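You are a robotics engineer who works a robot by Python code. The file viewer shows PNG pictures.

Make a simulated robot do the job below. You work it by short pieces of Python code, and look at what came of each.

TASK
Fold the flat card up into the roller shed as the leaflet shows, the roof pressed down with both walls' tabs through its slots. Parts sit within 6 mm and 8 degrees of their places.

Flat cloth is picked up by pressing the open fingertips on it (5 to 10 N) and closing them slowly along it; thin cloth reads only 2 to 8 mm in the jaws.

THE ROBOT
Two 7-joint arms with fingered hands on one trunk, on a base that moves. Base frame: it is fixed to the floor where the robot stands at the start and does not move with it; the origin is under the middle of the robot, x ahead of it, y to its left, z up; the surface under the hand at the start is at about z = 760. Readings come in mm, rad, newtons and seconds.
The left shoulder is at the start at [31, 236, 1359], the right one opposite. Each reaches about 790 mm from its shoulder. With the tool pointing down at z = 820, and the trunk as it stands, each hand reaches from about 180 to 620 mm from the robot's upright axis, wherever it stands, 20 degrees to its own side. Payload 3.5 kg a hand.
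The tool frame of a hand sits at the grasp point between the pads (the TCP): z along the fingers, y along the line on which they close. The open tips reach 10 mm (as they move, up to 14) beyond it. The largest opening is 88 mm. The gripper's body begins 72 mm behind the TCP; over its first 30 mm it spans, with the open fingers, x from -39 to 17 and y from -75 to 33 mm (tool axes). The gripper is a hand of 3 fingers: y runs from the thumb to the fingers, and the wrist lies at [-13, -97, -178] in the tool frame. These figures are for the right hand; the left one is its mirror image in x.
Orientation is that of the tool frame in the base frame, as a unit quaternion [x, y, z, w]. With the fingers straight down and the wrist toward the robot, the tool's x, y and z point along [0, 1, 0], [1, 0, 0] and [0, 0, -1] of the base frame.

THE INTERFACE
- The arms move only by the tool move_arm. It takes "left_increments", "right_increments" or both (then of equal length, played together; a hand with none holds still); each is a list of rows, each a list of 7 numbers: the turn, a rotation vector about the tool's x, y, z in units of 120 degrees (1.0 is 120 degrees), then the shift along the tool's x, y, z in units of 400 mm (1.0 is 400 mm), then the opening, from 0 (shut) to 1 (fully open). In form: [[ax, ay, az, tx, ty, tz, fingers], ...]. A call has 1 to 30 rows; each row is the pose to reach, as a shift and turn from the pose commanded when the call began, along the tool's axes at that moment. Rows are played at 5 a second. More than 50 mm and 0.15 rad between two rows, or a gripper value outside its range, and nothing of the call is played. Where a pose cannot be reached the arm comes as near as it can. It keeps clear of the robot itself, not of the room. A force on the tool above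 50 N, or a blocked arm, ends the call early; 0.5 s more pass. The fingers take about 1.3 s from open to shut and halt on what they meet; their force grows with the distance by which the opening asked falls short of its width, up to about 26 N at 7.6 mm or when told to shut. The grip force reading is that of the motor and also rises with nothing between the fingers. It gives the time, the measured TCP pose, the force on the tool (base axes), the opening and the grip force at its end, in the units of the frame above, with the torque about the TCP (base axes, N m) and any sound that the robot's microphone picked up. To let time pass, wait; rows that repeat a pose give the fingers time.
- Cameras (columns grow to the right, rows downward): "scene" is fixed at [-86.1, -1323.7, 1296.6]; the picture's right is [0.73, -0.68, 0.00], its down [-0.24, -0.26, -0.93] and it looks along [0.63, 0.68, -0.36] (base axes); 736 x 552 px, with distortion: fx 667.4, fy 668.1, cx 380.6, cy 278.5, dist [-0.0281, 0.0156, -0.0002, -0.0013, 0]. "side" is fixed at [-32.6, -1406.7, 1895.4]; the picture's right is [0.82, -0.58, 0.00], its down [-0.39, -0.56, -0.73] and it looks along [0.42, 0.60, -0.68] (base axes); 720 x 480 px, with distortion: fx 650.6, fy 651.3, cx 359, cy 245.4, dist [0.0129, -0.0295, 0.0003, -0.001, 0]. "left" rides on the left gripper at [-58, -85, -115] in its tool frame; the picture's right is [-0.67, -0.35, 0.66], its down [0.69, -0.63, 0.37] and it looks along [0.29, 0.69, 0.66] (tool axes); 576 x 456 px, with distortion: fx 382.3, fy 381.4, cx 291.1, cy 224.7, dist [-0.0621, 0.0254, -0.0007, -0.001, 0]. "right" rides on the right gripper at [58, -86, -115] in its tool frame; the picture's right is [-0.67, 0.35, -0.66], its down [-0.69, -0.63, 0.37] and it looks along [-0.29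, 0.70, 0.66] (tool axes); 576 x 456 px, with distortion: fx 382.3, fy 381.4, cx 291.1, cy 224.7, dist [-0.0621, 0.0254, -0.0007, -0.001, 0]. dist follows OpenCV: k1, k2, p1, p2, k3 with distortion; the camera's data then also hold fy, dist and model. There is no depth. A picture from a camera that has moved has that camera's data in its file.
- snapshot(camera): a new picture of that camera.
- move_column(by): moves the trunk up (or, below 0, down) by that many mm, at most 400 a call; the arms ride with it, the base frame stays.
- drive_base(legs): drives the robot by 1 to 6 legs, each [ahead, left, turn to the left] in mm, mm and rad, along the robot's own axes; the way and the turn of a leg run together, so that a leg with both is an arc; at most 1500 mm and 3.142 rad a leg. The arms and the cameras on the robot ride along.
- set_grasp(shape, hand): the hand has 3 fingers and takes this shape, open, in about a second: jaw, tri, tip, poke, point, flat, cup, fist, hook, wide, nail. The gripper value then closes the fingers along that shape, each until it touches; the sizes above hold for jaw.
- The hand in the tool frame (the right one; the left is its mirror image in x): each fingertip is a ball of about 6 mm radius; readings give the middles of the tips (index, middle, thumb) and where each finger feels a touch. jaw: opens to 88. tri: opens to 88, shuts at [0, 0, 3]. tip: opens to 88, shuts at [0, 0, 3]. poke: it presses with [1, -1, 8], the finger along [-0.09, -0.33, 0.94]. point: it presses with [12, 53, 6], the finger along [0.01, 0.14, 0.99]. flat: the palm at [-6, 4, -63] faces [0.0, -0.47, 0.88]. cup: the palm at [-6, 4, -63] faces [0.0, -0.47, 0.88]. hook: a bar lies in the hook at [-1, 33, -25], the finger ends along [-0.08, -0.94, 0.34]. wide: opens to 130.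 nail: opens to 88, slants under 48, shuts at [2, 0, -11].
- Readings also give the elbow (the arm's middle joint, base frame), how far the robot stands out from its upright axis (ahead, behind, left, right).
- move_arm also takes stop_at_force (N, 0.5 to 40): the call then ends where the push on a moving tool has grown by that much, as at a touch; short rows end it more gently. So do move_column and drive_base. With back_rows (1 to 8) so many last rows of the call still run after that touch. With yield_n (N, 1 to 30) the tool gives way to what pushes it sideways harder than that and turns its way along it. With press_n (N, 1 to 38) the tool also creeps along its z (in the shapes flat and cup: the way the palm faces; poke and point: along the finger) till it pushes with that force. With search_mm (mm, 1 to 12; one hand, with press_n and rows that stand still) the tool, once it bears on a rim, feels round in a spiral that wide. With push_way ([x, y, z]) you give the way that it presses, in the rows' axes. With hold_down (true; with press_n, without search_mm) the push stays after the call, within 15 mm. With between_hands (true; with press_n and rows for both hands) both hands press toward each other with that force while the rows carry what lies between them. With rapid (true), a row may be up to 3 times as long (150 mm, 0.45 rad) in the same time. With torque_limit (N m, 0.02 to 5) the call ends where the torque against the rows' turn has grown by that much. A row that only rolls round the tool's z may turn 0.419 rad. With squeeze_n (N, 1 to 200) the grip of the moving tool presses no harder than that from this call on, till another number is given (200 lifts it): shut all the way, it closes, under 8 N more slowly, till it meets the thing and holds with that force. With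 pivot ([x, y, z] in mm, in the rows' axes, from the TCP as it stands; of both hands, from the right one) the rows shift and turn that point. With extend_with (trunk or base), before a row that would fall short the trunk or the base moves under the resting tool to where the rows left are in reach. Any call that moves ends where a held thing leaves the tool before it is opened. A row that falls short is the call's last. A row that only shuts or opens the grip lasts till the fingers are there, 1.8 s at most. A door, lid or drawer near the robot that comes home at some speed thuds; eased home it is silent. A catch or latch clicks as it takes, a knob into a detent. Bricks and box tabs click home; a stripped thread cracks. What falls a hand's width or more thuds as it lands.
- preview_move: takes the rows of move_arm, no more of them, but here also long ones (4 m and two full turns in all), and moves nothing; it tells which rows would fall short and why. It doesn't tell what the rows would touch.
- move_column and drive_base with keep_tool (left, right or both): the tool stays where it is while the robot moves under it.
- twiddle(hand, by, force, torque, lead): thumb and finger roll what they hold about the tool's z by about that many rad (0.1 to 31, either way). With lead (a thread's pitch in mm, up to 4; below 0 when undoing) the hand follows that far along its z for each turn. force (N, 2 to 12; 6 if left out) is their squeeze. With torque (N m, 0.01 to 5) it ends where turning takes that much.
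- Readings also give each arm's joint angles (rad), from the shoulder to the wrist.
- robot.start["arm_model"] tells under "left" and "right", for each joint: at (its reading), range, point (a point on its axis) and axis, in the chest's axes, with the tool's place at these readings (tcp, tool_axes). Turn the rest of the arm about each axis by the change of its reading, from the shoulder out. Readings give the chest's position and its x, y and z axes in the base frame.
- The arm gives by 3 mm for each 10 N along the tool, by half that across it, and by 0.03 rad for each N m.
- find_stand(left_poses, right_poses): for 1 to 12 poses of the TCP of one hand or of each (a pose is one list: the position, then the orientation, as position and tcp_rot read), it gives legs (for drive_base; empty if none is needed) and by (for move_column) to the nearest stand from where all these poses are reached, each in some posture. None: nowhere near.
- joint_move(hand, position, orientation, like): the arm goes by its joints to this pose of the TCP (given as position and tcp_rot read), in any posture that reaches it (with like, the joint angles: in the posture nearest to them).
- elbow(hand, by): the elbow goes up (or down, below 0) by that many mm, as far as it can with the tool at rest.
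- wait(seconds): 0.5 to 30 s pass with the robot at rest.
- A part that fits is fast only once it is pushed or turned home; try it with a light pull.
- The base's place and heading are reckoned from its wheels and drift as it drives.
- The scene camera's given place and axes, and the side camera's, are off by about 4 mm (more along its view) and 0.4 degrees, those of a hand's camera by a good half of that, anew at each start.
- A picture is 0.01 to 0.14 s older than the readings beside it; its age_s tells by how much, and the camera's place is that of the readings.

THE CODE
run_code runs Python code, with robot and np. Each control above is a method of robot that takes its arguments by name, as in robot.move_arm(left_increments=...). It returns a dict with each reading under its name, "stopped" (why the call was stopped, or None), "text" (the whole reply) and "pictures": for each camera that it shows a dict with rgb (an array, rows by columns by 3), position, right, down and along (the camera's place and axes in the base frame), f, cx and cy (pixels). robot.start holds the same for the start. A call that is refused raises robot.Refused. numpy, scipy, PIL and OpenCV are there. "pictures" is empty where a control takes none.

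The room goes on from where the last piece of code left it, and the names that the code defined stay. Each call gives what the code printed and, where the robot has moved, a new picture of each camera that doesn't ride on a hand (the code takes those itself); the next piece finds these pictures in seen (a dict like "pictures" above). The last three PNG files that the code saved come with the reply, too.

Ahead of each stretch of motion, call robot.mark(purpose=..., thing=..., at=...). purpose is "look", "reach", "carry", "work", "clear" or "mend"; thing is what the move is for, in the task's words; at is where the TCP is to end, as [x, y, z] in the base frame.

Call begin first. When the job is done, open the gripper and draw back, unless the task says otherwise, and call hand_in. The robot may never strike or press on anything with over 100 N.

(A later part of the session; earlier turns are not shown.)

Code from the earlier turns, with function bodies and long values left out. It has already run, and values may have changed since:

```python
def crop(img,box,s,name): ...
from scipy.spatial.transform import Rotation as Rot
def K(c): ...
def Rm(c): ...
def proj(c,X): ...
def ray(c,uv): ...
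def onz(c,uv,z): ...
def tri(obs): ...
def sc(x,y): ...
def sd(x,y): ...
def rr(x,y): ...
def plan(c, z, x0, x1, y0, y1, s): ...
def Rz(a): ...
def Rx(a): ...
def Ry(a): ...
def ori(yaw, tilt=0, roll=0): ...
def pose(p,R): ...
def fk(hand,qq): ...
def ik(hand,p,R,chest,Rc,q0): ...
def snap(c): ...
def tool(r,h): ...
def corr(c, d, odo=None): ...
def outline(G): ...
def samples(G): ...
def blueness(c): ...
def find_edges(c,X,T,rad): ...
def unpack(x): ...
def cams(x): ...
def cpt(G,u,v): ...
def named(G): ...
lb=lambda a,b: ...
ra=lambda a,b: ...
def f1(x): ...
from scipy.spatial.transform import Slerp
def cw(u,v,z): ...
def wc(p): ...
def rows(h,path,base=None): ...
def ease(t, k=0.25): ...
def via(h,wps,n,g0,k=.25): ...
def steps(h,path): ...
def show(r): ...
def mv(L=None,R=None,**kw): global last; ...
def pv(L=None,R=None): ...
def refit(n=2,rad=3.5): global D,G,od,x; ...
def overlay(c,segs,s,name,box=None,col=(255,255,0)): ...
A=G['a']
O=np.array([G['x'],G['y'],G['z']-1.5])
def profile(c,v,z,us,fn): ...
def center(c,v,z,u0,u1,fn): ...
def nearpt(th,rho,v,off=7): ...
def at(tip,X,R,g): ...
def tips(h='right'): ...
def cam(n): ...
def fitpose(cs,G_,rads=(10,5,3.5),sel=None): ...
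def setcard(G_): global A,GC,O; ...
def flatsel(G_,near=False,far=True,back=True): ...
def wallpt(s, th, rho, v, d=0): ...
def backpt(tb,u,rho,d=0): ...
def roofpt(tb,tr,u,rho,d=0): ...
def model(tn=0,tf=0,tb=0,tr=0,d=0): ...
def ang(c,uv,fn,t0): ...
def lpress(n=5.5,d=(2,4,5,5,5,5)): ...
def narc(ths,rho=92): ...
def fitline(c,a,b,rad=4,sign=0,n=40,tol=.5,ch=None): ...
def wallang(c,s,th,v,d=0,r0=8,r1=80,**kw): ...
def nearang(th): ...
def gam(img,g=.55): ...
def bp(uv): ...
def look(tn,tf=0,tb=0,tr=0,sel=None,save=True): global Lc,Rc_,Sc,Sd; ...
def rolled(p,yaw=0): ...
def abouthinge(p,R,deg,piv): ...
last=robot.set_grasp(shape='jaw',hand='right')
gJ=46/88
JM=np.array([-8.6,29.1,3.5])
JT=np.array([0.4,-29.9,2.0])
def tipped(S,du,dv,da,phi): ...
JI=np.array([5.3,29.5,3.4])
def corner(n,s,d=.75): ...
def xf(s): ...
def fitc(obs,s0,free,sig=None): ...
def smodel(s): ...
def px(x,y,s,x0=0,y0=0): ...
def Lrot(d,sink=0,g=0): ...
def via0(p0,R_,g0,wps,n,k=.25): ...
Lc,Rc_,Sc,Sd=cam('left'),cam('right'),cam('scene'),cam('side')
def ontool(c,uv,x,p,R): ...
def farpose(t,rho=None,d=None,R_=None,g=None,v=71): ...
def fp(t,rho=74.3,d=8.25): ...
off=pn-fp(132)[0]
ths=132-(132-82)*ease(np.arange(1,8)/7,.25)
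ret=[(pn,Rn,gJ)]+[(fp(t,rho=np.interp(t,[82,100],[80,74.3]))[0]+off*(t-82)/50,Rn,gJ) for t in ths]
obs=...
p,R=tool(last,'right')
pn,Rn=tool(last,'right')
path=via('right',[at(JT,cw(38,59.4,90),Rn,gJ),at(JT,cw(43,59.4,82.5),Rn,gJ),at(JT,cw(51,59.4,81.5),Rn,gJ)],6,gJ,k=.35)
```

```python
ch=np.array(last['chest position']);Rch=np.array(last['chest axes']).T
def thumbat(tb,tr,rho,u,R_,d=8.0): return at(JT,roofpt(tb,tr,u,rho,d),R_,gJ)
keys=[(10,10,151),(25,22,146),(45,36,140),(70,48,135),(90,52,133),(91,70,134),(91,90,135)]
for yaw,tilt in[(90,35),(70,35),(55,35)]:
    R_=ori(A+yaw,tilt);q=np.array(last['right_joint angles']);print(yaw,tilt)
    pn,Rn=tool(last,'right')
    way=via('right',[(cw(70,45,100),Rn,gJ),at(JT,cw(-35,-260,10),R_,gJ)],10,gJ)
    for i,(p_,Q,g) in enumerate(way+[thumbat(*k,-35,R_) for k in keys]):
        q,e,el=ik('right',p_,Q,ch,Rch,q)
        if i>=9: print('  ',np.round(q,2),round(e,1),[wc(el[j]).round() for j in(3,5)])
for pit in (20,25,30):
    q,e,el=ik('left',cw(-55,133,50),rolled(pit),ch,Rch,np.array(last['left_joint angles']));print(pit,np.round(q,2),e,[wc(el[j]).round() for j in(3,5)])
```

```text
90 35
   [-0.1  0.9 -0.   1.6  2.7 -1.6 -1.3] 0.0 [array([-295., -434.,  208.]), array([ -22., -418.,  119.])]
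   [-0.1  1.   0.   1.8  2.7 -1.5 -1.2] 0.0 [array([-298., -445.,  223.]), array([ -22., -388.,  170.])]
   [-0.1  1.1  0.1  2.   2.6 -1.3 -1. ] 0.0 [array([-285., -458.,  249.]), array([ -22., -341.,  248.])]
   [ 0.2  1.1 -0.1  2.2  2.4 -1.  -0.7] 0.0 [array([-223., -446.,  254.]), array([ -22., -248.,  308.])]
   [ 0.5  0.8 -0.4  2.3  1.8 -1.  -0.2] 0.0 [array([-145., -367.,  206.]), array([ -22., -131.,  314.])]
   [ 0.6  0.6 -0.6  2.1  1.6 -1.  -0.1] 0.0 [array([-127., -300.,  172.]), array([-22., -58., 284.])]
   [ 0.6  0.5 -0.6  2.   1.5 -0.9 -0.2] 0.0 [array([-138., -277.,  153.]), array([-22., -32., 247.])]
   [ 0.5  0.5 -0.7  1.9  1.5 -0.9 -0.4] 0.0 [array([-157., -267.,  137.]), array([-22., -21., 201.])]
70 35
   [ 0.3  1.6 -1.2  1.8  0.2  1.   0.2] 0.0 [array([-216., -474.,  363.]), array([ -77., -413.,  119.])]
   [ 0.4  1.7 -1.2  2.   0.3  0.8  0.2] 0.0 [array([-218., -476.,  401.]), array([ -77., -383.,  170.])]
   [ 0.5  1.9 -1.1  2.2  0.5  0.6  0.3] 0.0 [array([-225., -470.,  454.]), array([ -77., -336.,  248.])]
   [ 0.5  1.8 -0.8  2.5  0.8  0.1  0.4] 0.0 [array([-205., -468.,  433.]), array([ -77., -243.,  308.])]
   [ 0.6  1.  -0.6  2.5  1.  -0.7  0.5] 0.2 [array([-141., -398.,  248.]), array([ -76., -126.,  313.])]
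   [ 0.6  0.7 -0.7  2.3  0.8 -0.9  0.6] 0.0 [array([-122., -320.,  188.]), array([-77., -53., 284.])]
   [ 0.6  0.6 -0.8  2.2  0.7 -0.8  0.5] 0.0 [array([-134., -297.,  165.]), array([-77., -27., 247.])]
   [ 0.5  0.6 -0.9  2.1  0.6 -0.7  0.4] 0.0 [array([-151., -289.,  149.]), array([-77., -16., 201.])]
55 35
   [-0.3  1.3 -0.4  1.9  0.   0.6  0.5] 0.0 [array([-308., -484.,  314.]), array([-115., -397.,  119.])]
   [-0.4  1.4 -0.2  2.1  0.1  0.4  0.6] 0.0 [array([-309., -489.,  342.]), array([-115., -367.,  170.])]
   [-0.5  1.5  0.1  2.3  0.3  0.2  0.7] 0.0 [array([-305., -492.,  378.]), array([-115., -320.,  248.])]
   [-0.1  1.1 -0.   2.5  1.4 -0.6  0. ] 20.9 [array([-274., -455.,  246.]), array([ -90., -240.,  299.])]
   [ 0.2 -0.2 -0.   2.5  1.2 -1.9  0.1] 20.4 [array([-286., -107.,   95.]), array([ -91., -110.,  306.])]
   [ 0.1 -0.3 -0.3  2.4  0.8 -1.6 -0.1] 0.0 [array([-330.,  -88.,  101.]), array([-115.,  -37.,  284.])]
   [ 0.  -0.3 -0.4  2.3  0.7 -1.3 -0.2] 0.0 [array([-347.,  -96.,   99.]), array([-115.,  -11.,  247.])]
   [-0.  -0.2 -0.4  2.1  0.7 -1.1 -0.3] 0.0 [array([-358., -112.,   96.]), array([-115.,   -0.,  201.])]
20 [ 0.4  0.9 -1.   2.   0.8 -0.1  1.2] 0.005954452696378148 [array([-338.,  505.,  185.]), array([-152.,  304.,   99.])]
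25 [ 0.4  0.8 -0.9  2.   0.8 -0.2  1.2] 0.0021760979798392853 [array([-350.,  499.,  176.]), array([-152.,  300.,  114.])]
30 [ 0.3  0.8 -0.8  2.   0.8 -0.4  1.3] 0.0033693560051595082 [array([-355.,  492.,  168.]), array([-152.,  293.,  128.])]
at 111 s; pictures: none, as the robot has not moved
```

```python
RT=ori(A+90,35);pn,Rn=tool(last,'right')
def sl(Ra,Rb,k): return Slerp([0,1],Rot.from_matrix([Ra,Rb]))(k).as_matrix()
pre=at(JT,cw(-38,-268,16),RT,gJ)
wR=[(cw(72,56,85),Rn,gJ),(cw(66,25,118),sl(Rn,RT,.08),gJ),(cw(35,-70,135),sl(Rn,RT,.4),gJ),(cw(-15,-185,100),sl(Rn,RT,.8),gJ),(pre[0]+[0,0,14],RT,gJ),pre]
pathR=via('right',wR,22,gJ,k=.2)
pl,Rl=tool(last,'left');RP=rolled(22);gP=26/88
wL=[(cw(-9,141,24),Rl,0),(cw(-20,164,38),sl(Rl,RP,.5),.1),(cw(-42,170,48),RP,gP),(cw(-54,163,50),RP,gP),(cw(-54.5,133,50),RP,gP)]
pathL=via('left',wL,13,0,k=.25);pathL=[(pl,Rl,0)]*3+pathL;pathL+=[pathL[-1]]*(len(pathR)-len(pathL))
for (q,Q,g),(q2,_,g2) in zip(pathR,pathL): print(wc(q+Q@JT).round(),wc(q+Q@JI).round(),wc(q+Q@JM).round(),'|',wc(q2).round(),round(g2,2))
pv(pathL,pathR)
chk=pathR[1::2]+[thumbat(*k,-35,RT) for k in keys]
print(robot.preview_move(right_increments=rows('right',chk))['text'])
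```

```text
[49. 58. 86.] [97. 69. 52.] [98. 56. 53.] | [ -7. 134.  17.] 0
[47. 54. 97.] [95. 65. 64.] [96. 52. 64.] | [ -7. 134.  17.] 0
[ 43.  42. 114.] [92. 56. 82.] [94. 42. 82.] | [ -7. 134.  17.] 0
[ 40.  20. 130.] [ 88.  38. 101.] [ 91.  24. 100.] | [ -7. 136.  19.] 0.0
[ 35.  -3. 134.] [ 83.  21. 109.] [ 87.   8. 107.] | [ -9. 141.  24.] 0.0
[ 30. -24. 137.] [ 77.   5. 115.] [ 82.  -8. 114.] | [-11. 147.  28.] 0.02
[ 24. -43. 139.] [ 71. -10. 121.] [ 77. -22. 119.] | [-15. 156.  33.] 0.06
[ 19. -62. 139.] [ 64. -25. 125.] [ 71. -37. 123.] | [-18. 162.  37.] 0.09
[ 14. -81. 137.] [ 56. -40. 129.] [ 64. -51. 126.] | [-23. 166.  40.] 0.14
[   9. -101.  135.] [ 48. -56. 131.] [ 57. -66. 127.] | [-29. 169.  44.] 0.2
[   3. -119.  130.] [ 39. -72. 131.] [ 49. -81. 127.] | [-38. 170.  47.] 0.27
[  -2. -138.  124.] [ 29. -88. 129.] [ 40. -96. 126.] | [-50. 167.  49.] 0.3
[  -8. -156.  116.] [  20. -104.  126.] [  31. -111.  122.] | [-56. 157.  50.] 0.3
[ -14. -174.  107.] [   9. -121.  121.] [  21. -127.  118.] | [-56. 145.  50.] 0.3
[ -19. -191.   98.] [  -1. -138.  116.] [  12. -143.  113.] | [-55. 136.  50.] 0.3
[ -24. -209.   88.] [ -11. -155.  109.] [   2. -159.  107.] | [-55. 133.  50.] 0.3
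[ -30. -230.   76.] [ -22. -177.  101.] [  -8. -179.  100.] | [-55. 133.  50.] 0.3
[ -35. -252.   61.] [ -33. -200.   89.] [ -19. -202.   88.] | [-55. 133.  50.] 0.3
[ -38. -265.   45.] [ -40. -214.   76.] [ -26. -215.   75.] | [-55. 133.  50.] 0.3
[ -38. -268.   32.] [ -43. -218.   64.] [ -29. -219.   64.] | [-55. 133.  50.] 0.3
[ -38. -268.   20.] [ -43. -219.   53.] [ -29. -219.   53.] | [-55. 133.  50.] 0.3
[ -38. -268.   16.] [ -43. -219.   49.] [ -29. -219.   49.] | [-55. 133.  50.] 0.3
[12.977, 0.046]
[27.755, 0.108]
every row is in reach
left fingertips at the last pose, as now bent (base frame): [[430.0, -352.0, 809.0], [434.0, -348.0, 799.0], [434.0, -349.0, 805.0]]
right fingertips at the last pose, as now bent (base frame): [[383.0, -697.0, 808.0], [397.0, -700.0, 808.0], [379.0, -746.0, 775.0]]
every row is in reach
right fingertips at the last pose, as now bent (base frame): [[456.0, -299.0, 884.0], [470.0, -302.0, 884.0], [453.0, -348.0, 851.0]]
at 111 s; pictures: scene, side
```

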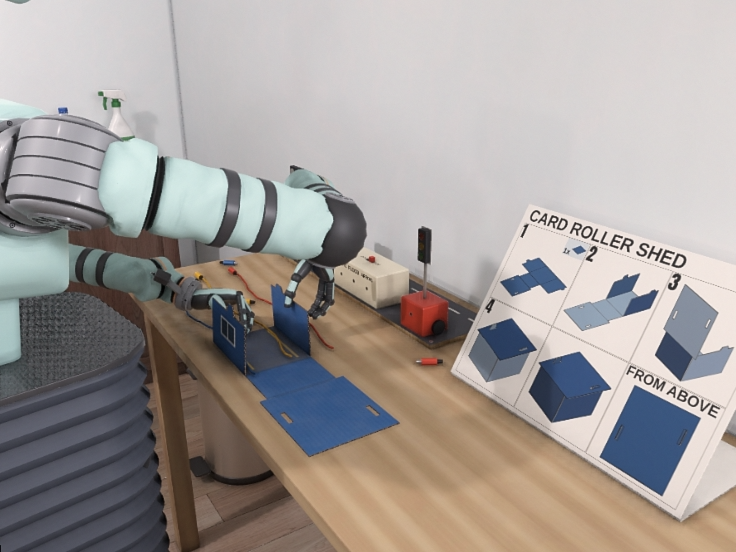

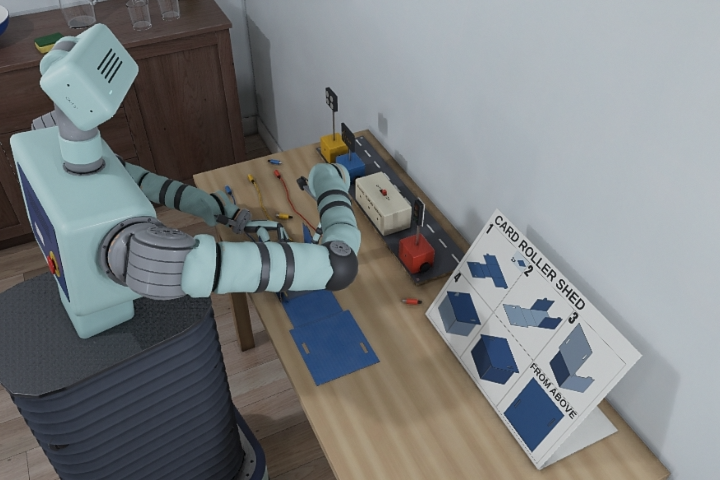

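```python
robot.mark(purpose='reach',thing='roof of the card',at=[float(x) for x in pathR[-1][0]])
mv(pathL,pathR)
print(tips('left'),tips('right'))
look(95,91,sel=flatsel(GC,far=False))
overlay(Sc,model(95,91),5,'s.png',(190,250,430,480))
```

```text
t 116.3 stopped None
left card [-53.5 132.7  47.2] F [0.2, 0.2, -0.5] T [0.0, -0.02, -0.01] w 25.0 0.0 [[-5.6, 19.5, 3.0], [9.0, 19.3, 4.0], [0.5, -19.5, 2.4]] elbow [212.8, 63.8, 947.4]
right card [ -38.4 -242.4   34.5] F [0.4, -0.1, 0.3] T [0.01, 0.02, -0.01] w 45.3 0.1 [[4.0, 29.2, 3.4], [-8.6, 29.1, 3.5], [0.4, -29.9, 2.0]] elbow [89.7, -873.7, 973.0]
left_joint angles: [0.396, 0.881, -0.979, 1.976, 0.876, -0.105, 1.185]
right_joint angles: [-0.12, 0.963, -0.003, 1.583, 2.744, -1.613, -1.293]
left joints allow a turn about the tool's z of: [6.283, -1.745]
right joints allow a turn about the tool's z of: [1.92, -2.967]
[array([-34.1, 127.7,  51.3]), array([-34.2, 132.3,  37.4]), array([-73. , 130.8,  45.8])] [array([ -42.4, -216.4,   48.4]), array([ -29.8, -216.5,   48.3]), array([ -38.7, -265.7,   15.8])]
[51, 111] [462.92, -489.89, -10.01] 0.03
[51, 114] [462.93, -489.89, -10.0] 0.02
[51, 114] [462.92, -489.89, -10.0] 0.02
at 116 s; pictures: scene, side, l.png, r.png, s.png
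```

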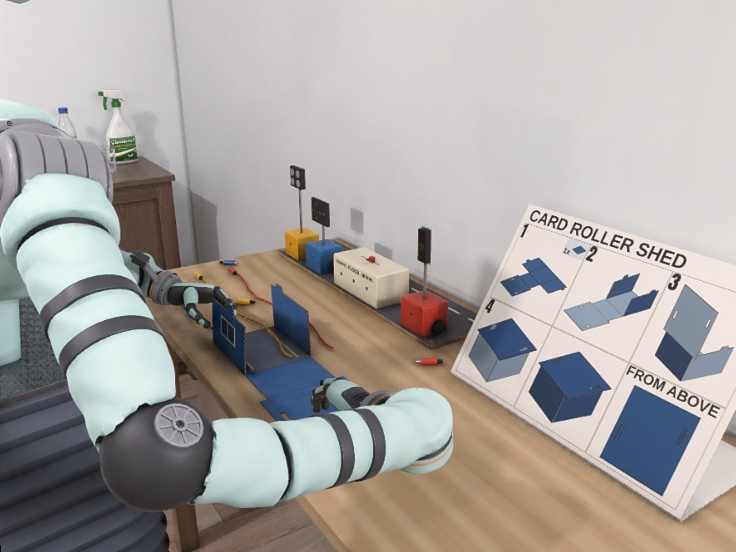

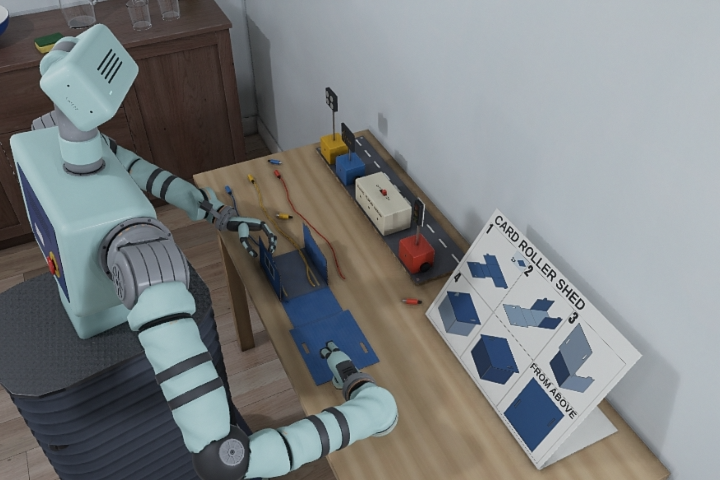

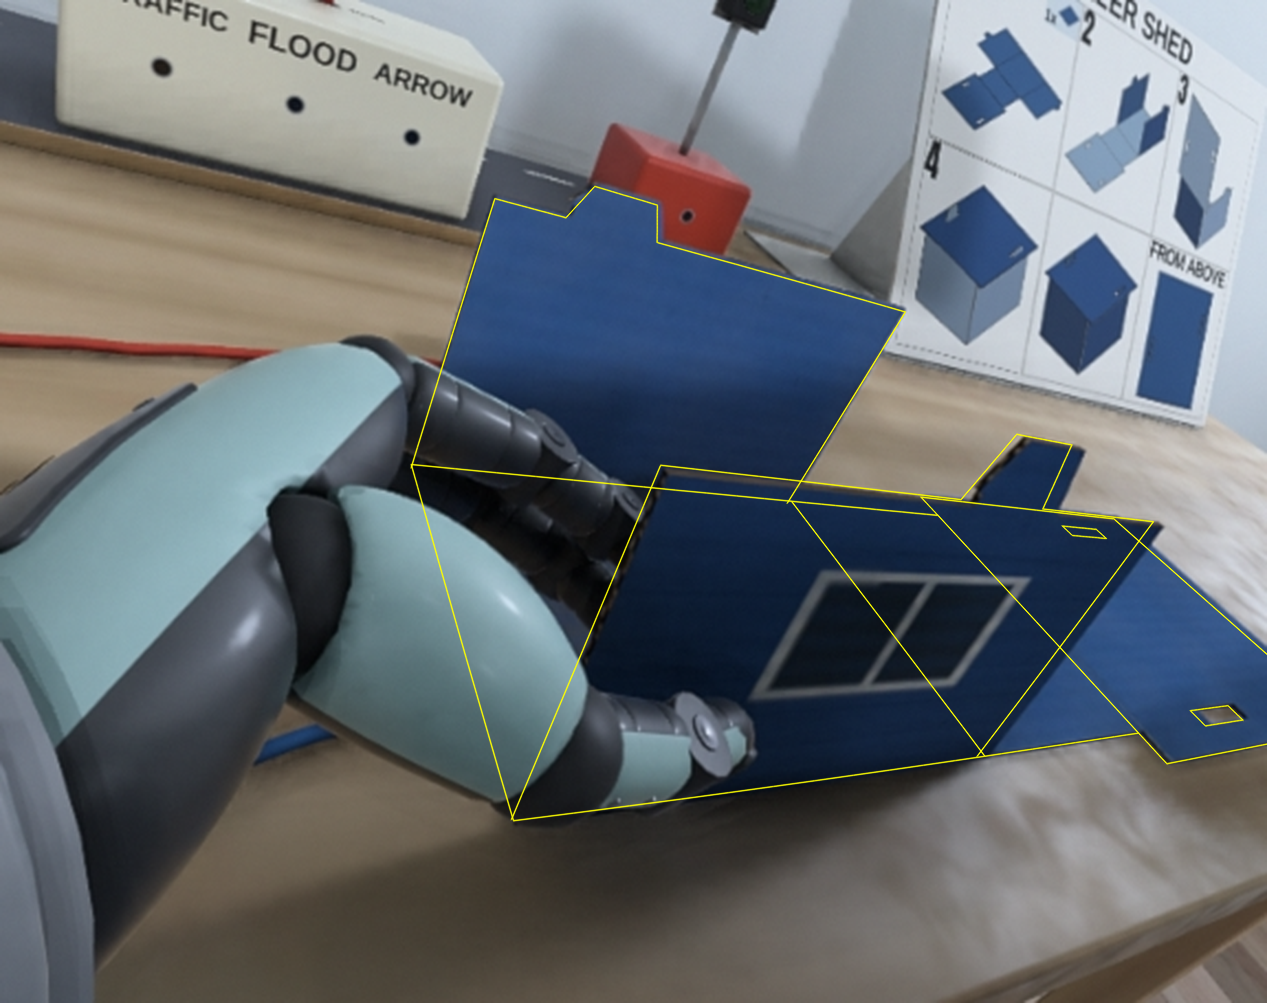

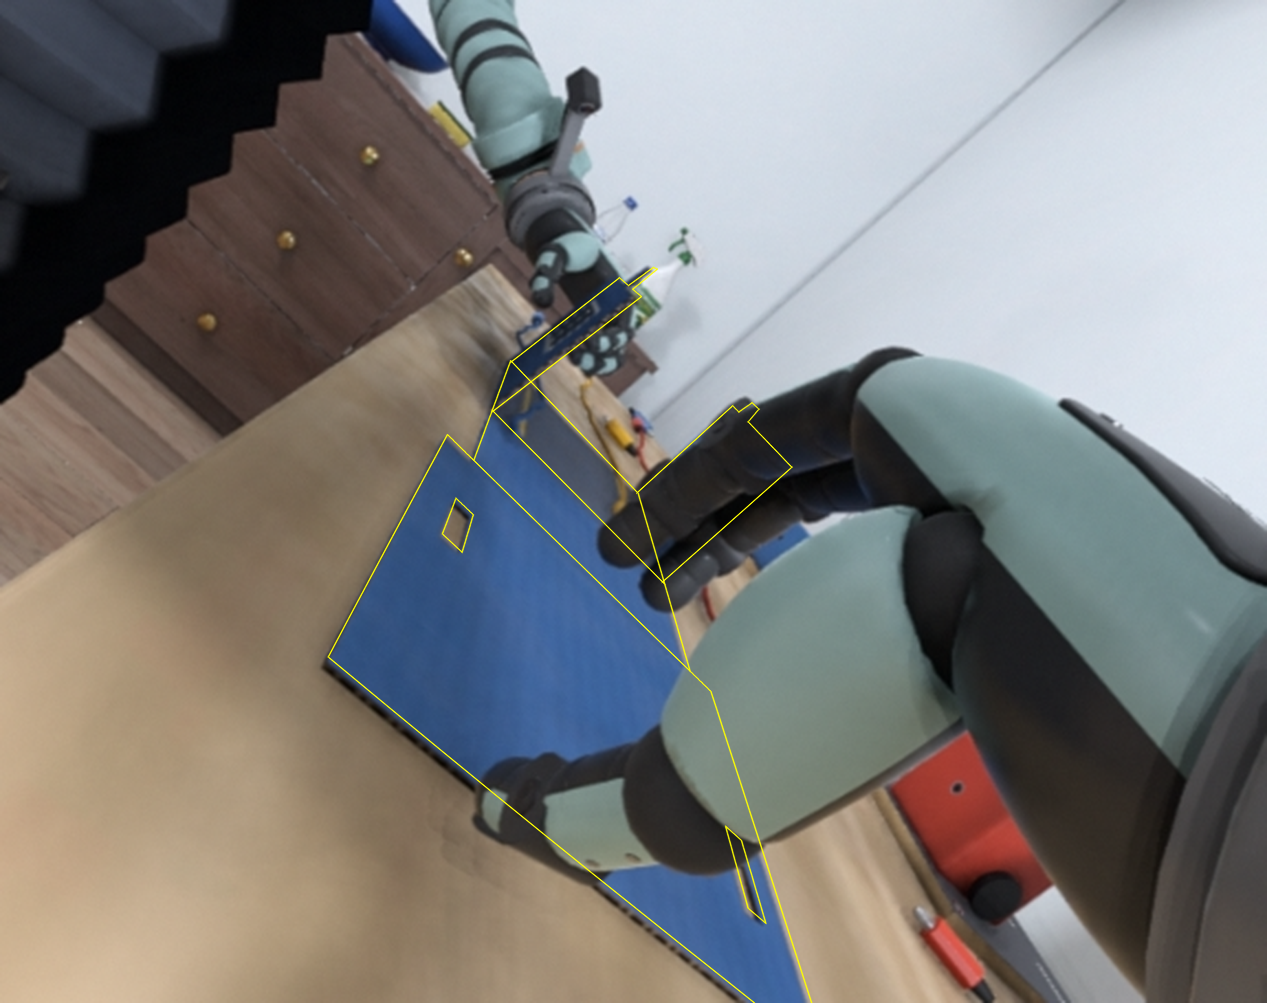

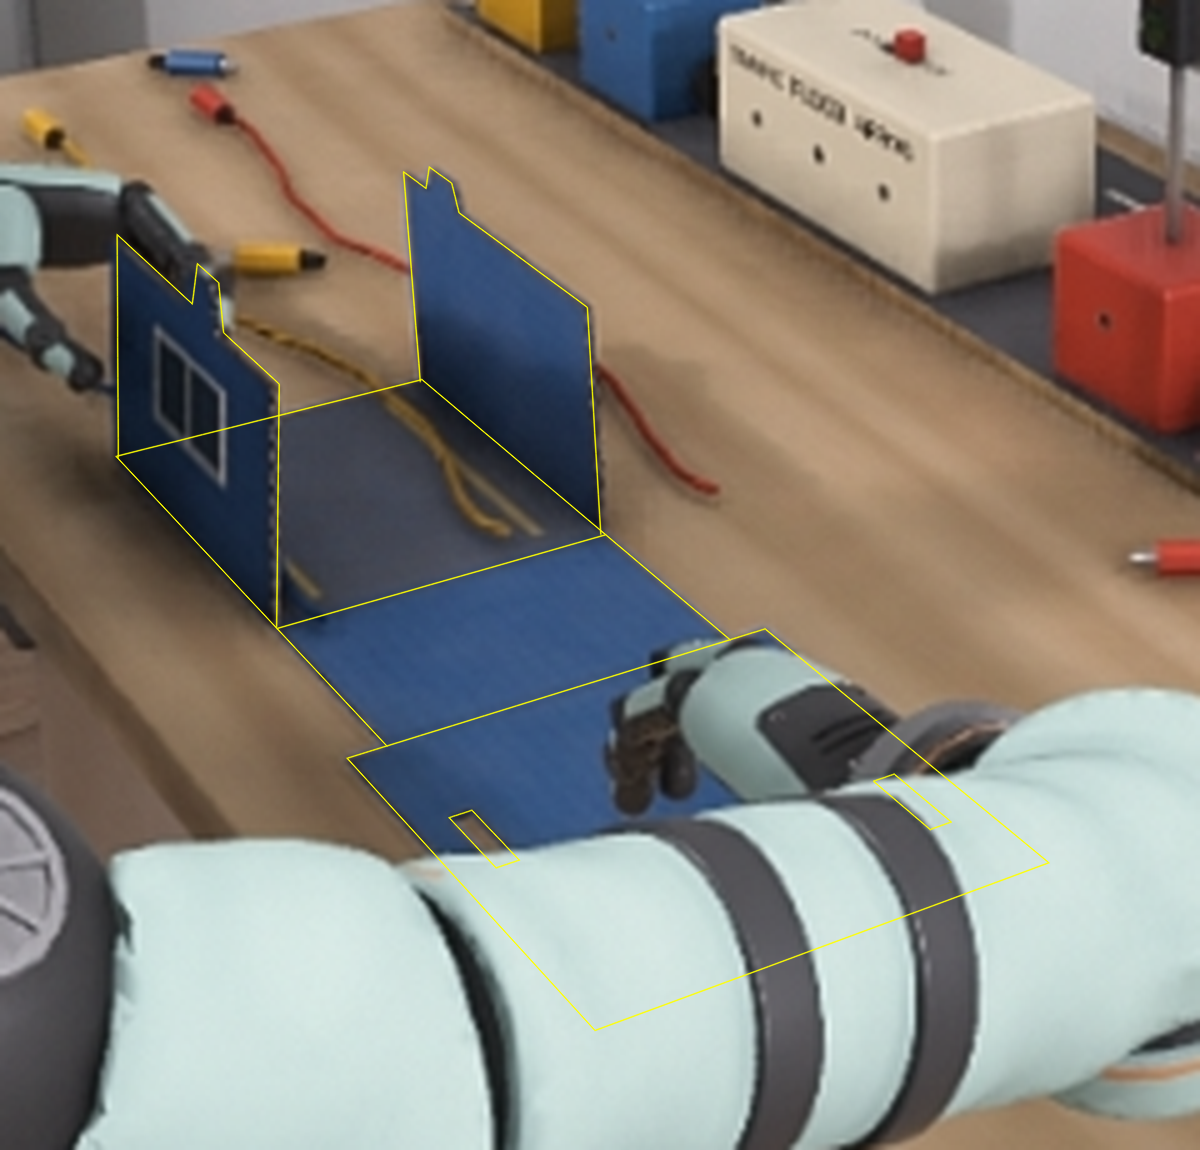

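```python
pl,Rl=tool(last,'left');pivF=cw(62,0,0)
pathL=[(pl,Rl,0)]*2+[(*abouthinge(pl,Rl,-d,pivF),0) for d in 12*ease(np.arange(1,6)/5,.3)]
pr,Rr_=tool(last,'right')
tgt=at(JT,cw(-38,-264,9.5),RT,gJ)
pathR=[(pr,Rr_,gJ)]*2+via('right',[tgt],5,gJ)
robot.mark(purpose='work',thing='near side wall',at=[float(x) for x in pathL[-1][0]])
mv(pathL,pathR,squeeze_n=14)
print(tips('left'),tips('right'))
Lc,Rc_,Sc,Sd=cam('left'),cam('right'),cam('scene'),cam('side')
def rollF(S,deg):
    f=lambda p:abouthinge(p,np.eye(3),-deg,pivF)[0]
    return [(f(a),f(b)) for a,b in S]
S=rollF(model(95,91),12)
overlay(Lc,S,2,'l.png');overlay(Rc_,S,2,'r.png');overlay(Sc,S,5,'s.png',(190,250,430,480))
```

```text
t 119.0 stopped None
left card [-41.8 133.7  71.1] F [0.1, -0.3, -0.7] T [-0.03, 0.0, 0.01] w 0.0 14.1 [[-8.3, 1.6, 3.2], [8.8, 3.0, 3.1], [-0.1, -6.8, 1.2]] elbow [238.8, 69.2, 966.8]
right card [ -39.  -242.    28.1] F [0.1, -0.6, 0.5] T [0.01, 0.0, 0.02] w 45.3 0.1 [[4.0, 29.2, 3.4], [-8.6, 29.1, 3.5], [0.4, -29.9, 2.0]] elbow [92.4, -872.3, 969.3]
left_touch: [[-8.4, -1.6, 3.0], [8.9, -1.0, 2.9], [-1.0, -4.1, 1.6]]
left_joint angles: [0.492, 0.913, -0.948, 2.03, 1.059, -0.353, 1.4]
right_joint angles: [-0.108, 0.951, -0.017, 1.559, 2.745, -1.621, -1.297]
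left joints allow a turn about the tool's z of: [6.283, -2.269]
right joints allow a turn about the tool's z of: [1.92, -2.967]
[array([-38.9, 127.6,  77.2]), array([-40.8, 134.1,  61.4]), array([-48.5, 132.5,  72.2])] [array([ -42.9, -216.2,   42.2]), array([ -30.3, -216.2,   42.1]), array([ -39.5, -265.2,    9.2])]
at 119 s; pictures: scene, side, l.png, r.png, s.png
```

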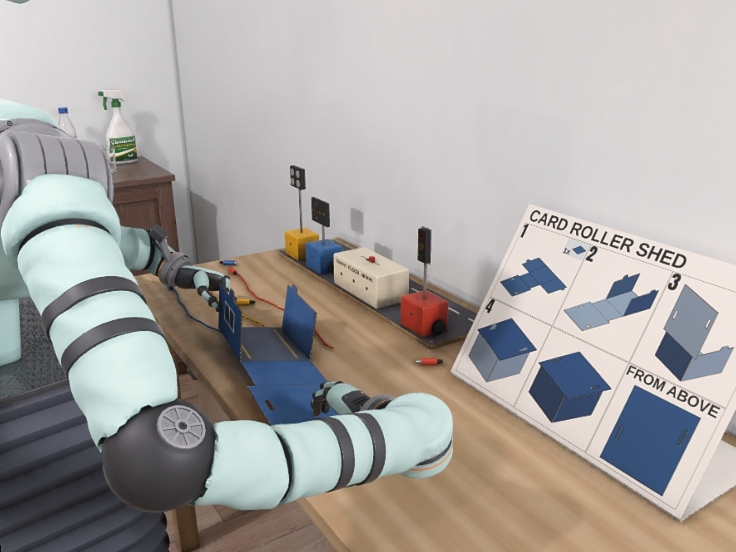

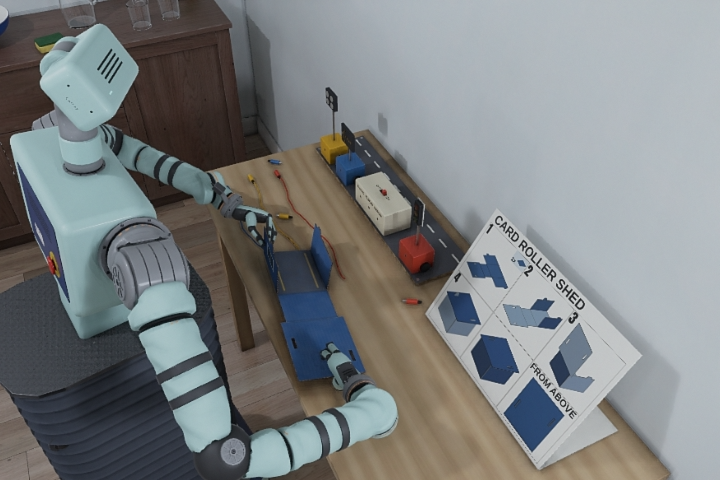

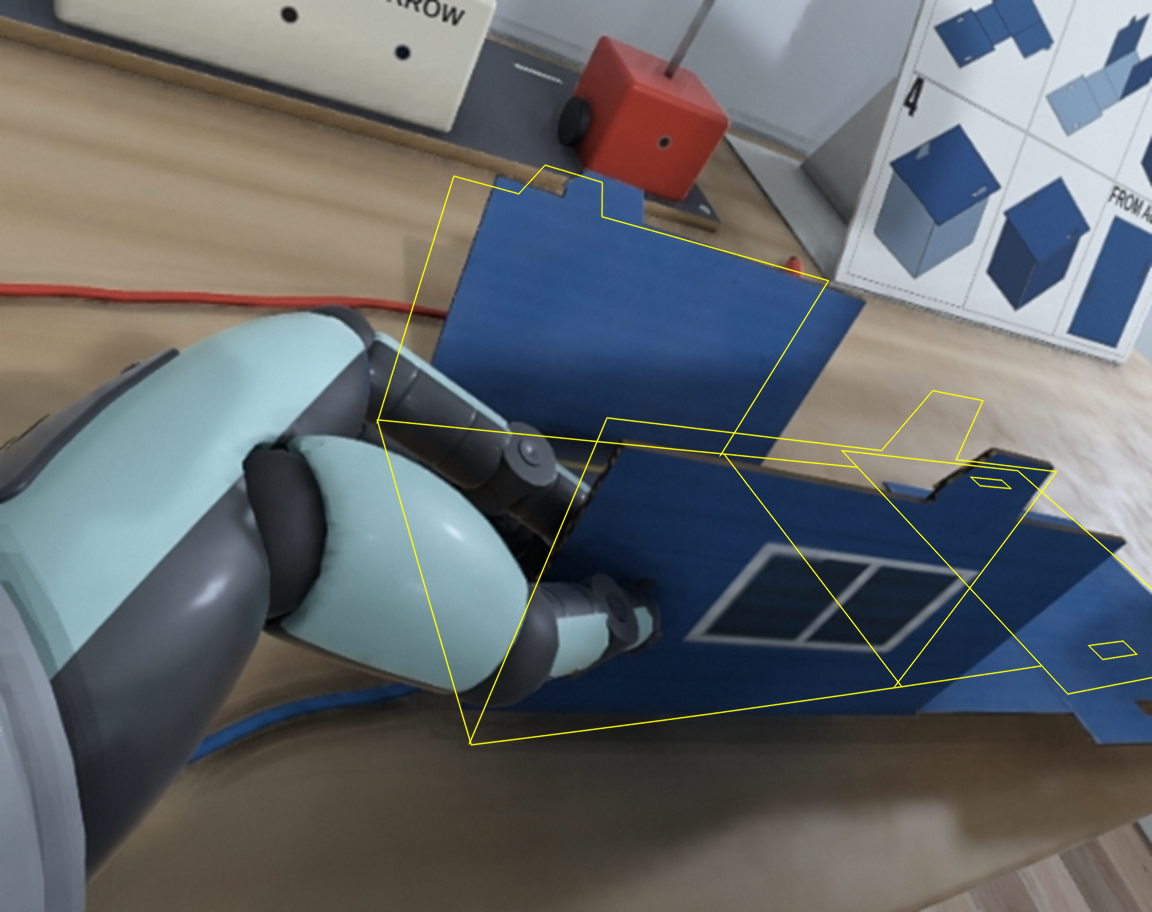

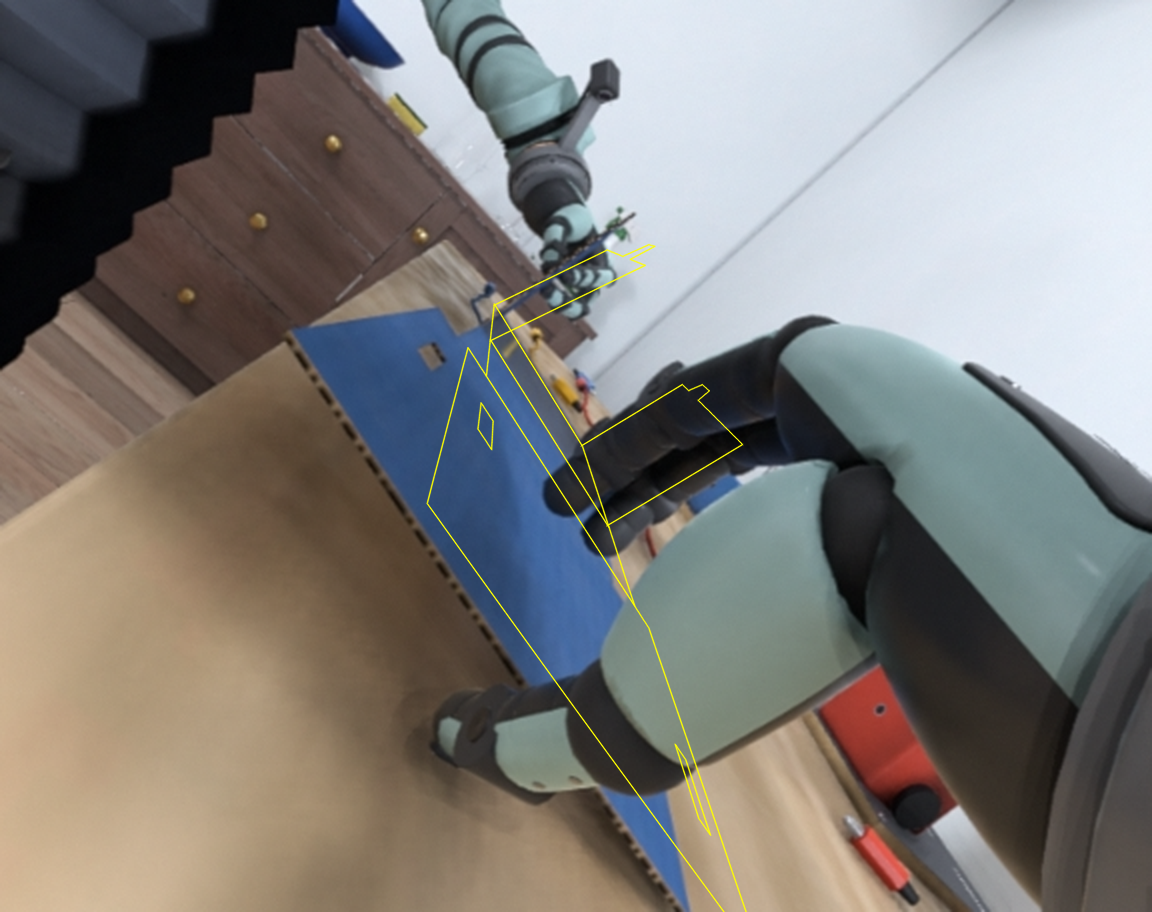

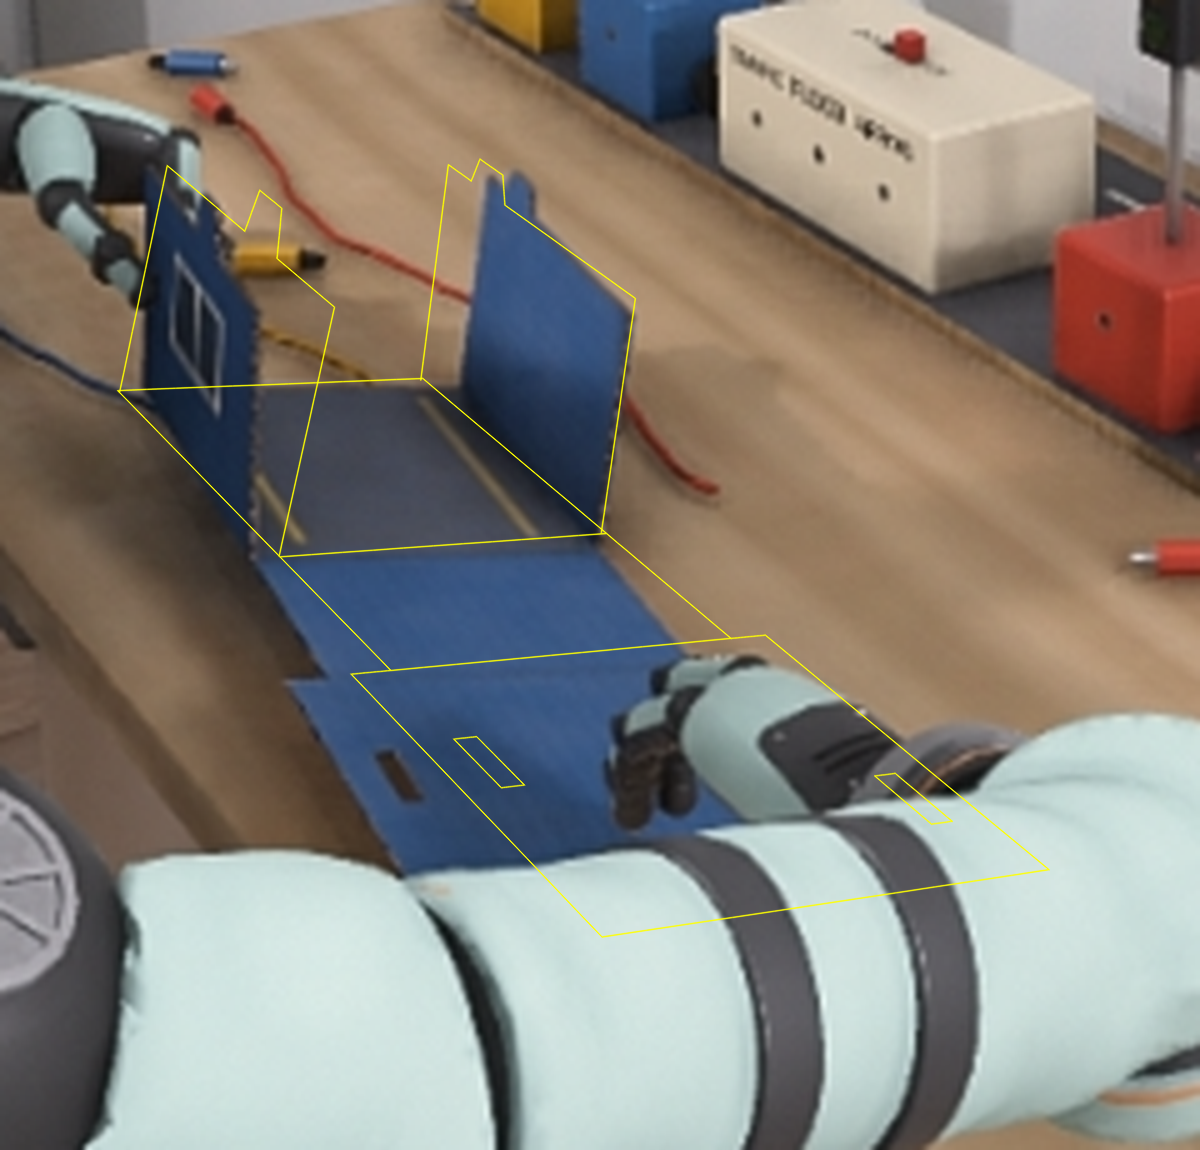

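```python
sp=lambda x,y:px(x,y,5,190,250)
obs=[(Sc,'nFT',sp(147,168)),(Sc,'nBT',sp(257,312)),(Sc,'nBB',sp(250,556)),(Sc,'fFT',sp(489,177)),(Sc,'fBT',sp(633,314)),(Sc,'fFB',sp(463,393)),(Sc,'fBB',sp(603,549)),(Sc,'rnC',sp(285,682)),
(Lc,'nFT',px(622,441,2)),(Lc,'nBT',px(1123,540,2)),(Lc,'nBB',px(916,713,2),1.5),(Lc,'fFT',px(497,176,2),0),(Lc,'fBT',px(865,298,2),0),(Lc,'rnC',px(1098,742,2)),
(Rc_,'rnE',px(291,331,2),0),(Rc_,'rnC',px(437,309,2),0)]
st=fitc(obs,dict(tn=85,tf=91,roll=-12,dz=24,da=-8),'du dv dz da roll pitch tn tf tb tr')
T=xf(st)
for n in 'nFB nBB fFB fBB rnE rfE rnC rfC'.split(): print(n,wc(T(corner(n,st))))
for u_ in (-40,-20,0): print(u_,wc(T(roofpt(st['tb'],st['tr'],u_,GC['RL'],1.8))))
overlay(Lc,smodel(st),2,'l.png');overlay(Rc_,smodel(st),2,'r.png');overlay(Sd,smodel(st),4,'s.png',(200,190,440,430))
```

```text
{'du': 9.85, 'dv': -0.48, 'dz': 23.52, 'da': -6.78, 'roll': -11.56, 'pitch': -1.07, 'tn': 84.93, 'tf': 90.32, 'tb': -0.21, 'tr': 0.23}
[('nFT', [0.4, -0.4]), ('nBT', [0.9, -0.2]), ('nBB', [0.6, 0.8]), ('fFT', [0.3, -0.3]), ('fBT', [0.4, -0.0]), ('fFB', [-0.5, -0.2]), ('fBB', [-0.8, 0.4]), ('rnC', [0.8, 0.4]), ('nFT', [0.1, 0.7]), ('nBT', [0.7, -2.2]), ('nBB', [-3.5, 0.1]), ('fFT', [-0.5, -0.3]), ('fBT', [0.6, 0.6]), ('rnC', [-0.3, -0.3]), ('rnE', [-0.1, -0.2]), ('rnC', [-0.1, -0.6])]
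nFB [-47.7 149.   23.9]
nBB [-65.1   2.7  26.6]
fFB [ 69.1 134.7  -0.2]
fBB [ 51.7 -11.7   2.6]
rnE [-107.5 -245.2   33.7]
rfE [  34.6 -262.6    4.4]
rnC [-88.4 -83.9  30.6]
rfC [  53.8 -101.3    1.3]
-40 [ -75.6 -249.1   26. ]
-20 [ -56.1 -251.5   22. ]
0 [ -36.7 -253.9   18. ]
at 119 s; pictures: l.png, r.png, s.png
```

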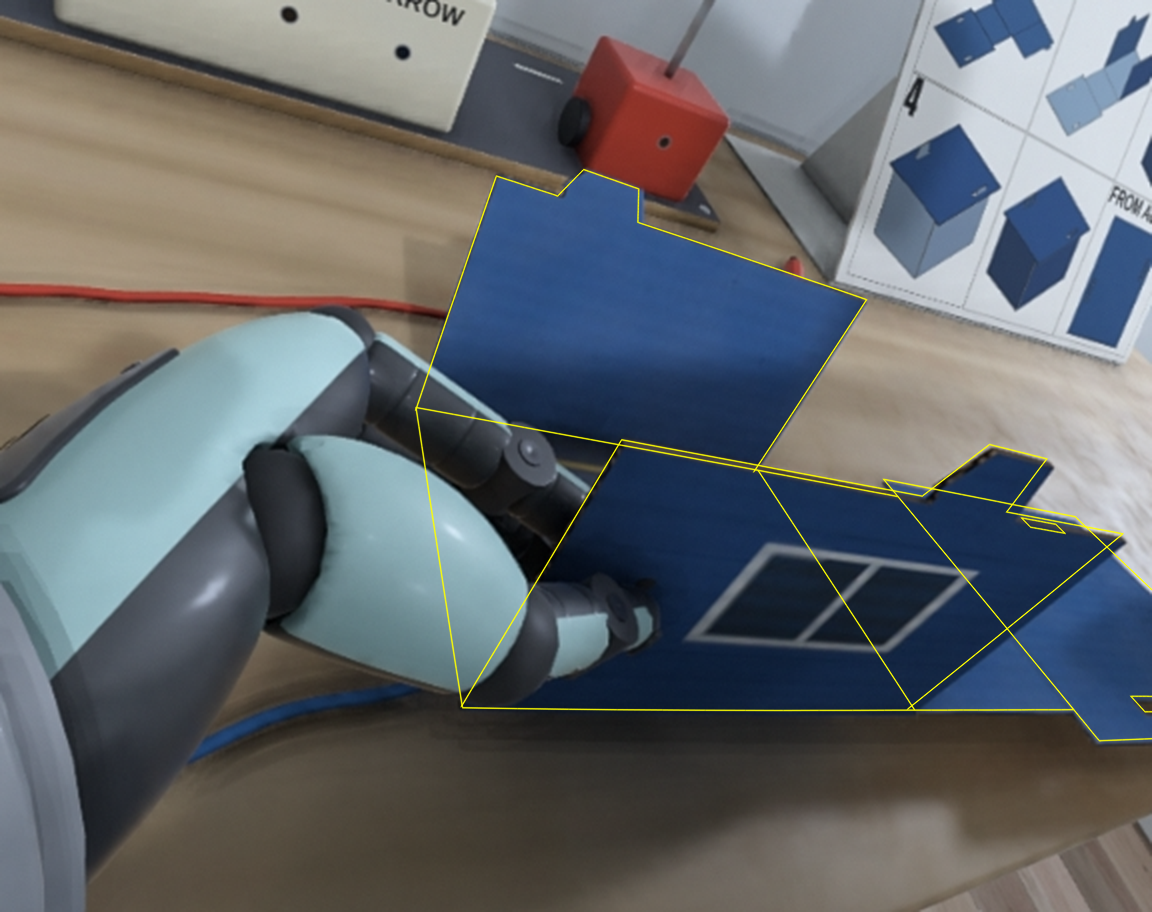

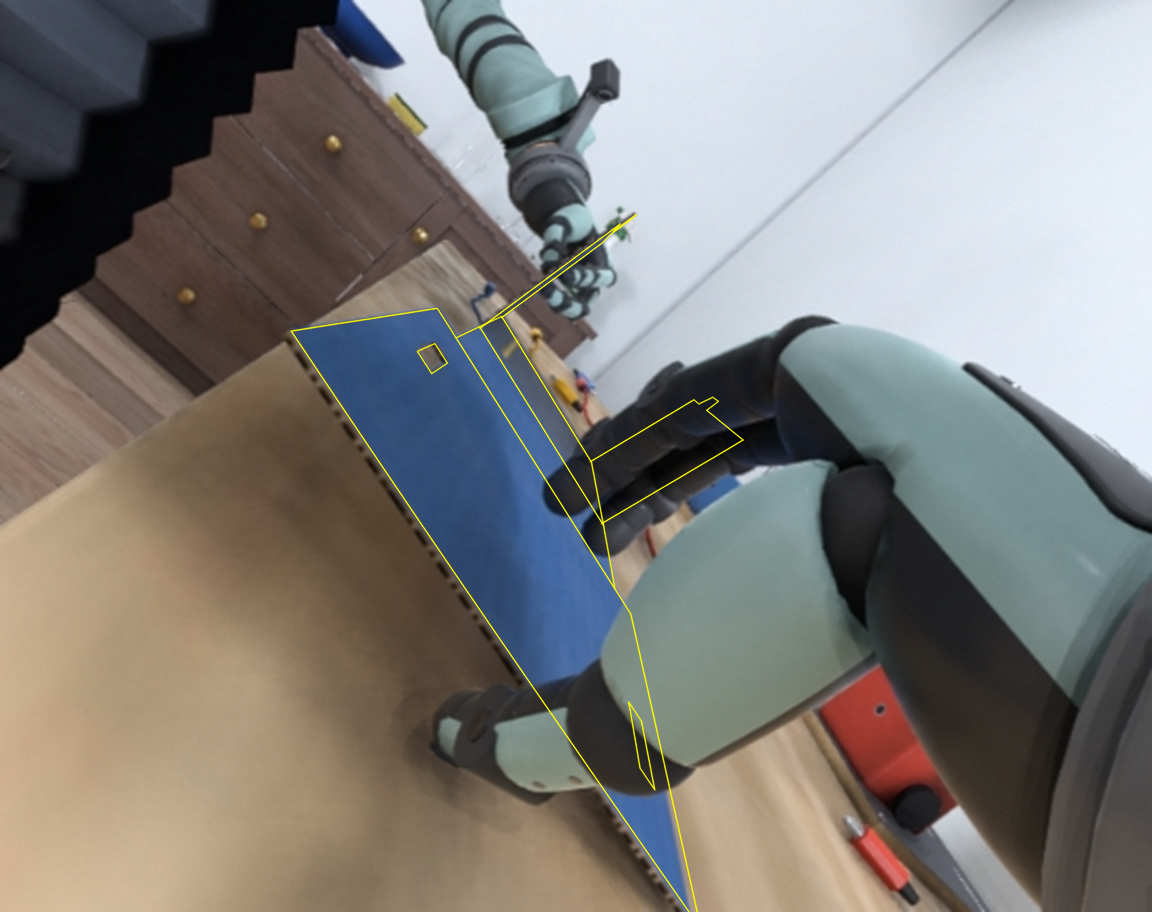

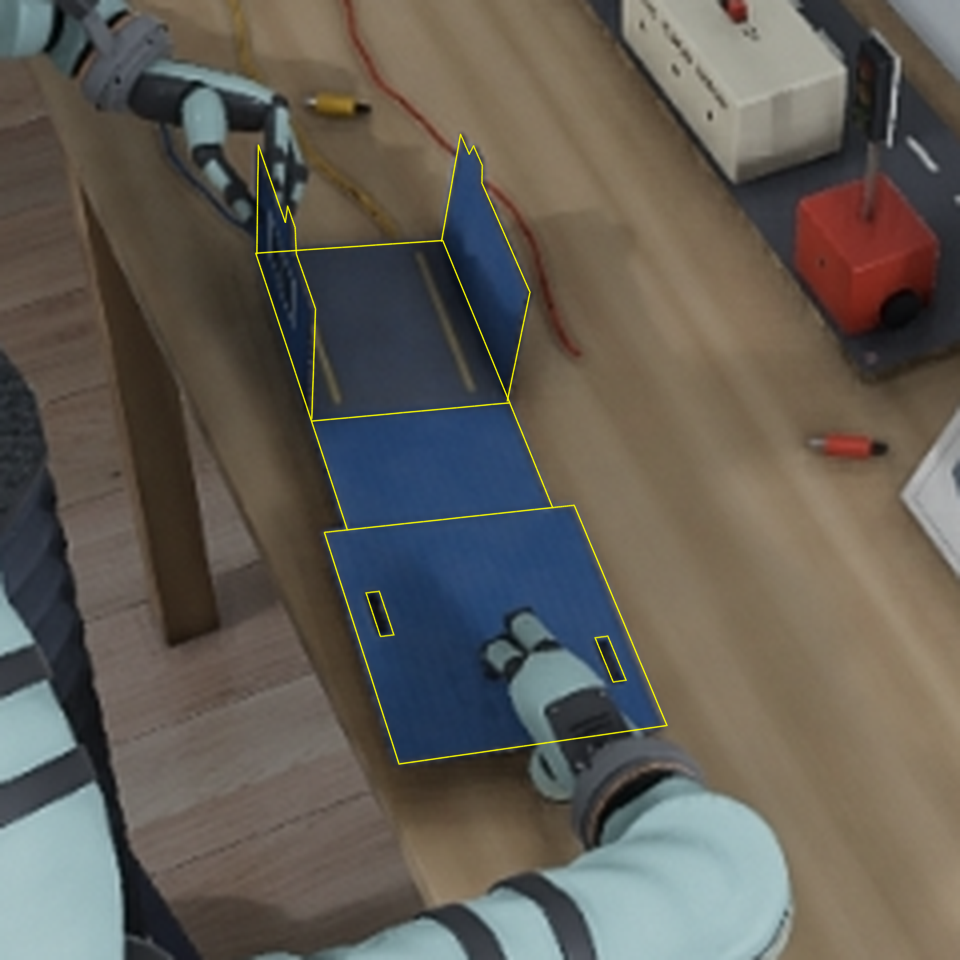

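```python
def wallframe(s):
    T=xf(s);a,b,c=[T(corner(n,s)) for n in('nFB','nBB','nFT')]
    e1=(b-a)/np.linalg.norm(b-a);e2=(c-a);e2-=e1*(e1@e2);e2/=np.linalg.norm(e2)
    return a,np.c_[e1,e2,np.cross(e1,e2)]
s1={**st,'roll':0,'pitch':0,'dz':0,'tn':91.3}
dd=Rz(-A)@(xf(st)(corner('fFB',st))-xf(s1)(corner('fFB',s1)));s1['du']+=dd[0];s1['dv']+=dd[1]
a0,F0=wallframe(st);a1,F1=wallframe(s1);Q=F1@F0.T
pl,Rl=tool(last,'left');pL=a1+Q@(pl-a0)+[0,0,-.8];RL_=Q@Rl
print(wc(pl),wc(pL),np.degrees(Rot.from_matrix(Q).as_rotvec()@Rz(A)))
pathL=[(pl,Rl,0)]*3+via('left',[(pL,RL_,0)],6,0,k=.35)
RT=ori(A+st['da']+92,35)
tgt=at(JT,cw(-54,-242.5,9.5),RT,gJ)
pathR=via('right',[at(JT,cw(-51,-257,9.5),sl(tool(last,'right')[1],RT,.6),gJ),tgt],4,gJ);pathR+=[pathR[-1]]*5
print(steps('left',pathL),steps('right',pathR))
robot.mark(purpose='reach',thing='roof of the card',at=[float(x) for x in tgt[0]])
mv(pathL,pathR)
G3=dict(GC);o3=xf(s1)(cw(0,0,0));G3.update(x=o3[0],y=o3[1],a=A+s1['da']);setcard(G3);print(O,A)
print(tips('left'),tips('right'))
look(91.3,91,3,2)
overlay(Sd,model(91.3,91,3,2),4,'s.png',(200,190,440,430))
```

```text
[-41.8 133.7  71.1] [-48.6 133.1  47.4] [ 0.4 -5.3  0. ]
[6.312, 0.024] [9.433, 0.031]
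t 121.3 stopped None
left card [-48.8 131.7  47.7] F [-0.2, 0.2, 0.7] T [-0.02, -0.02, 0.03] w 0.0 13.5 [[-6.8, 2.9, 3.9], [7.9, 2.7, 2.9], [-2.6, -5.7, 1.0]] elbow [224.3, 65.6, 951.6]
right card [ -49.4 -219.3   29.3] F [0.2, -0.8, 0.3] T [-0.01, -0.02, -0.01] w 45.4 0.0 [[4.0, 29.2, 3.4], [-8.6, 29.1, 3.5], [0.4, -29.9, 2.0]] elbow [64.5, -860.6, 963.9]
left_touch: [[-8.1, 0.1, 3.2], [8.7, -1.1, 2.5], [-2.2, -1.7, 2.1]]
left_joint angles: [0.438, 0.881, -0.972, 1.981, 0.97, -0.239, 1.285]
right_joint angles: [-0.199, 0.904, 0.023, 1.703, 2.627, -1.461, -1.292]
left joints allow a turn about the tool's z of: [6.283, -2.443]
right joints allow a turn about the tool's z of: [1.222, -3.142]
[ 453.6 -495.2  759.6] -16.782402055479643
[array([-52.5, 127. ,  52.1]), array([-55.1, 133.3,  39.1]), array([-61.8, 130.3,  50.4])] [array([ -20.8, -190.2,   43.3]), array([  -8.2, -189.7,   43.1]), array([ -15.3, -239.2,   10.6])]
at 122 s; pictures: scene, side, l.png, r.png, s.png
```

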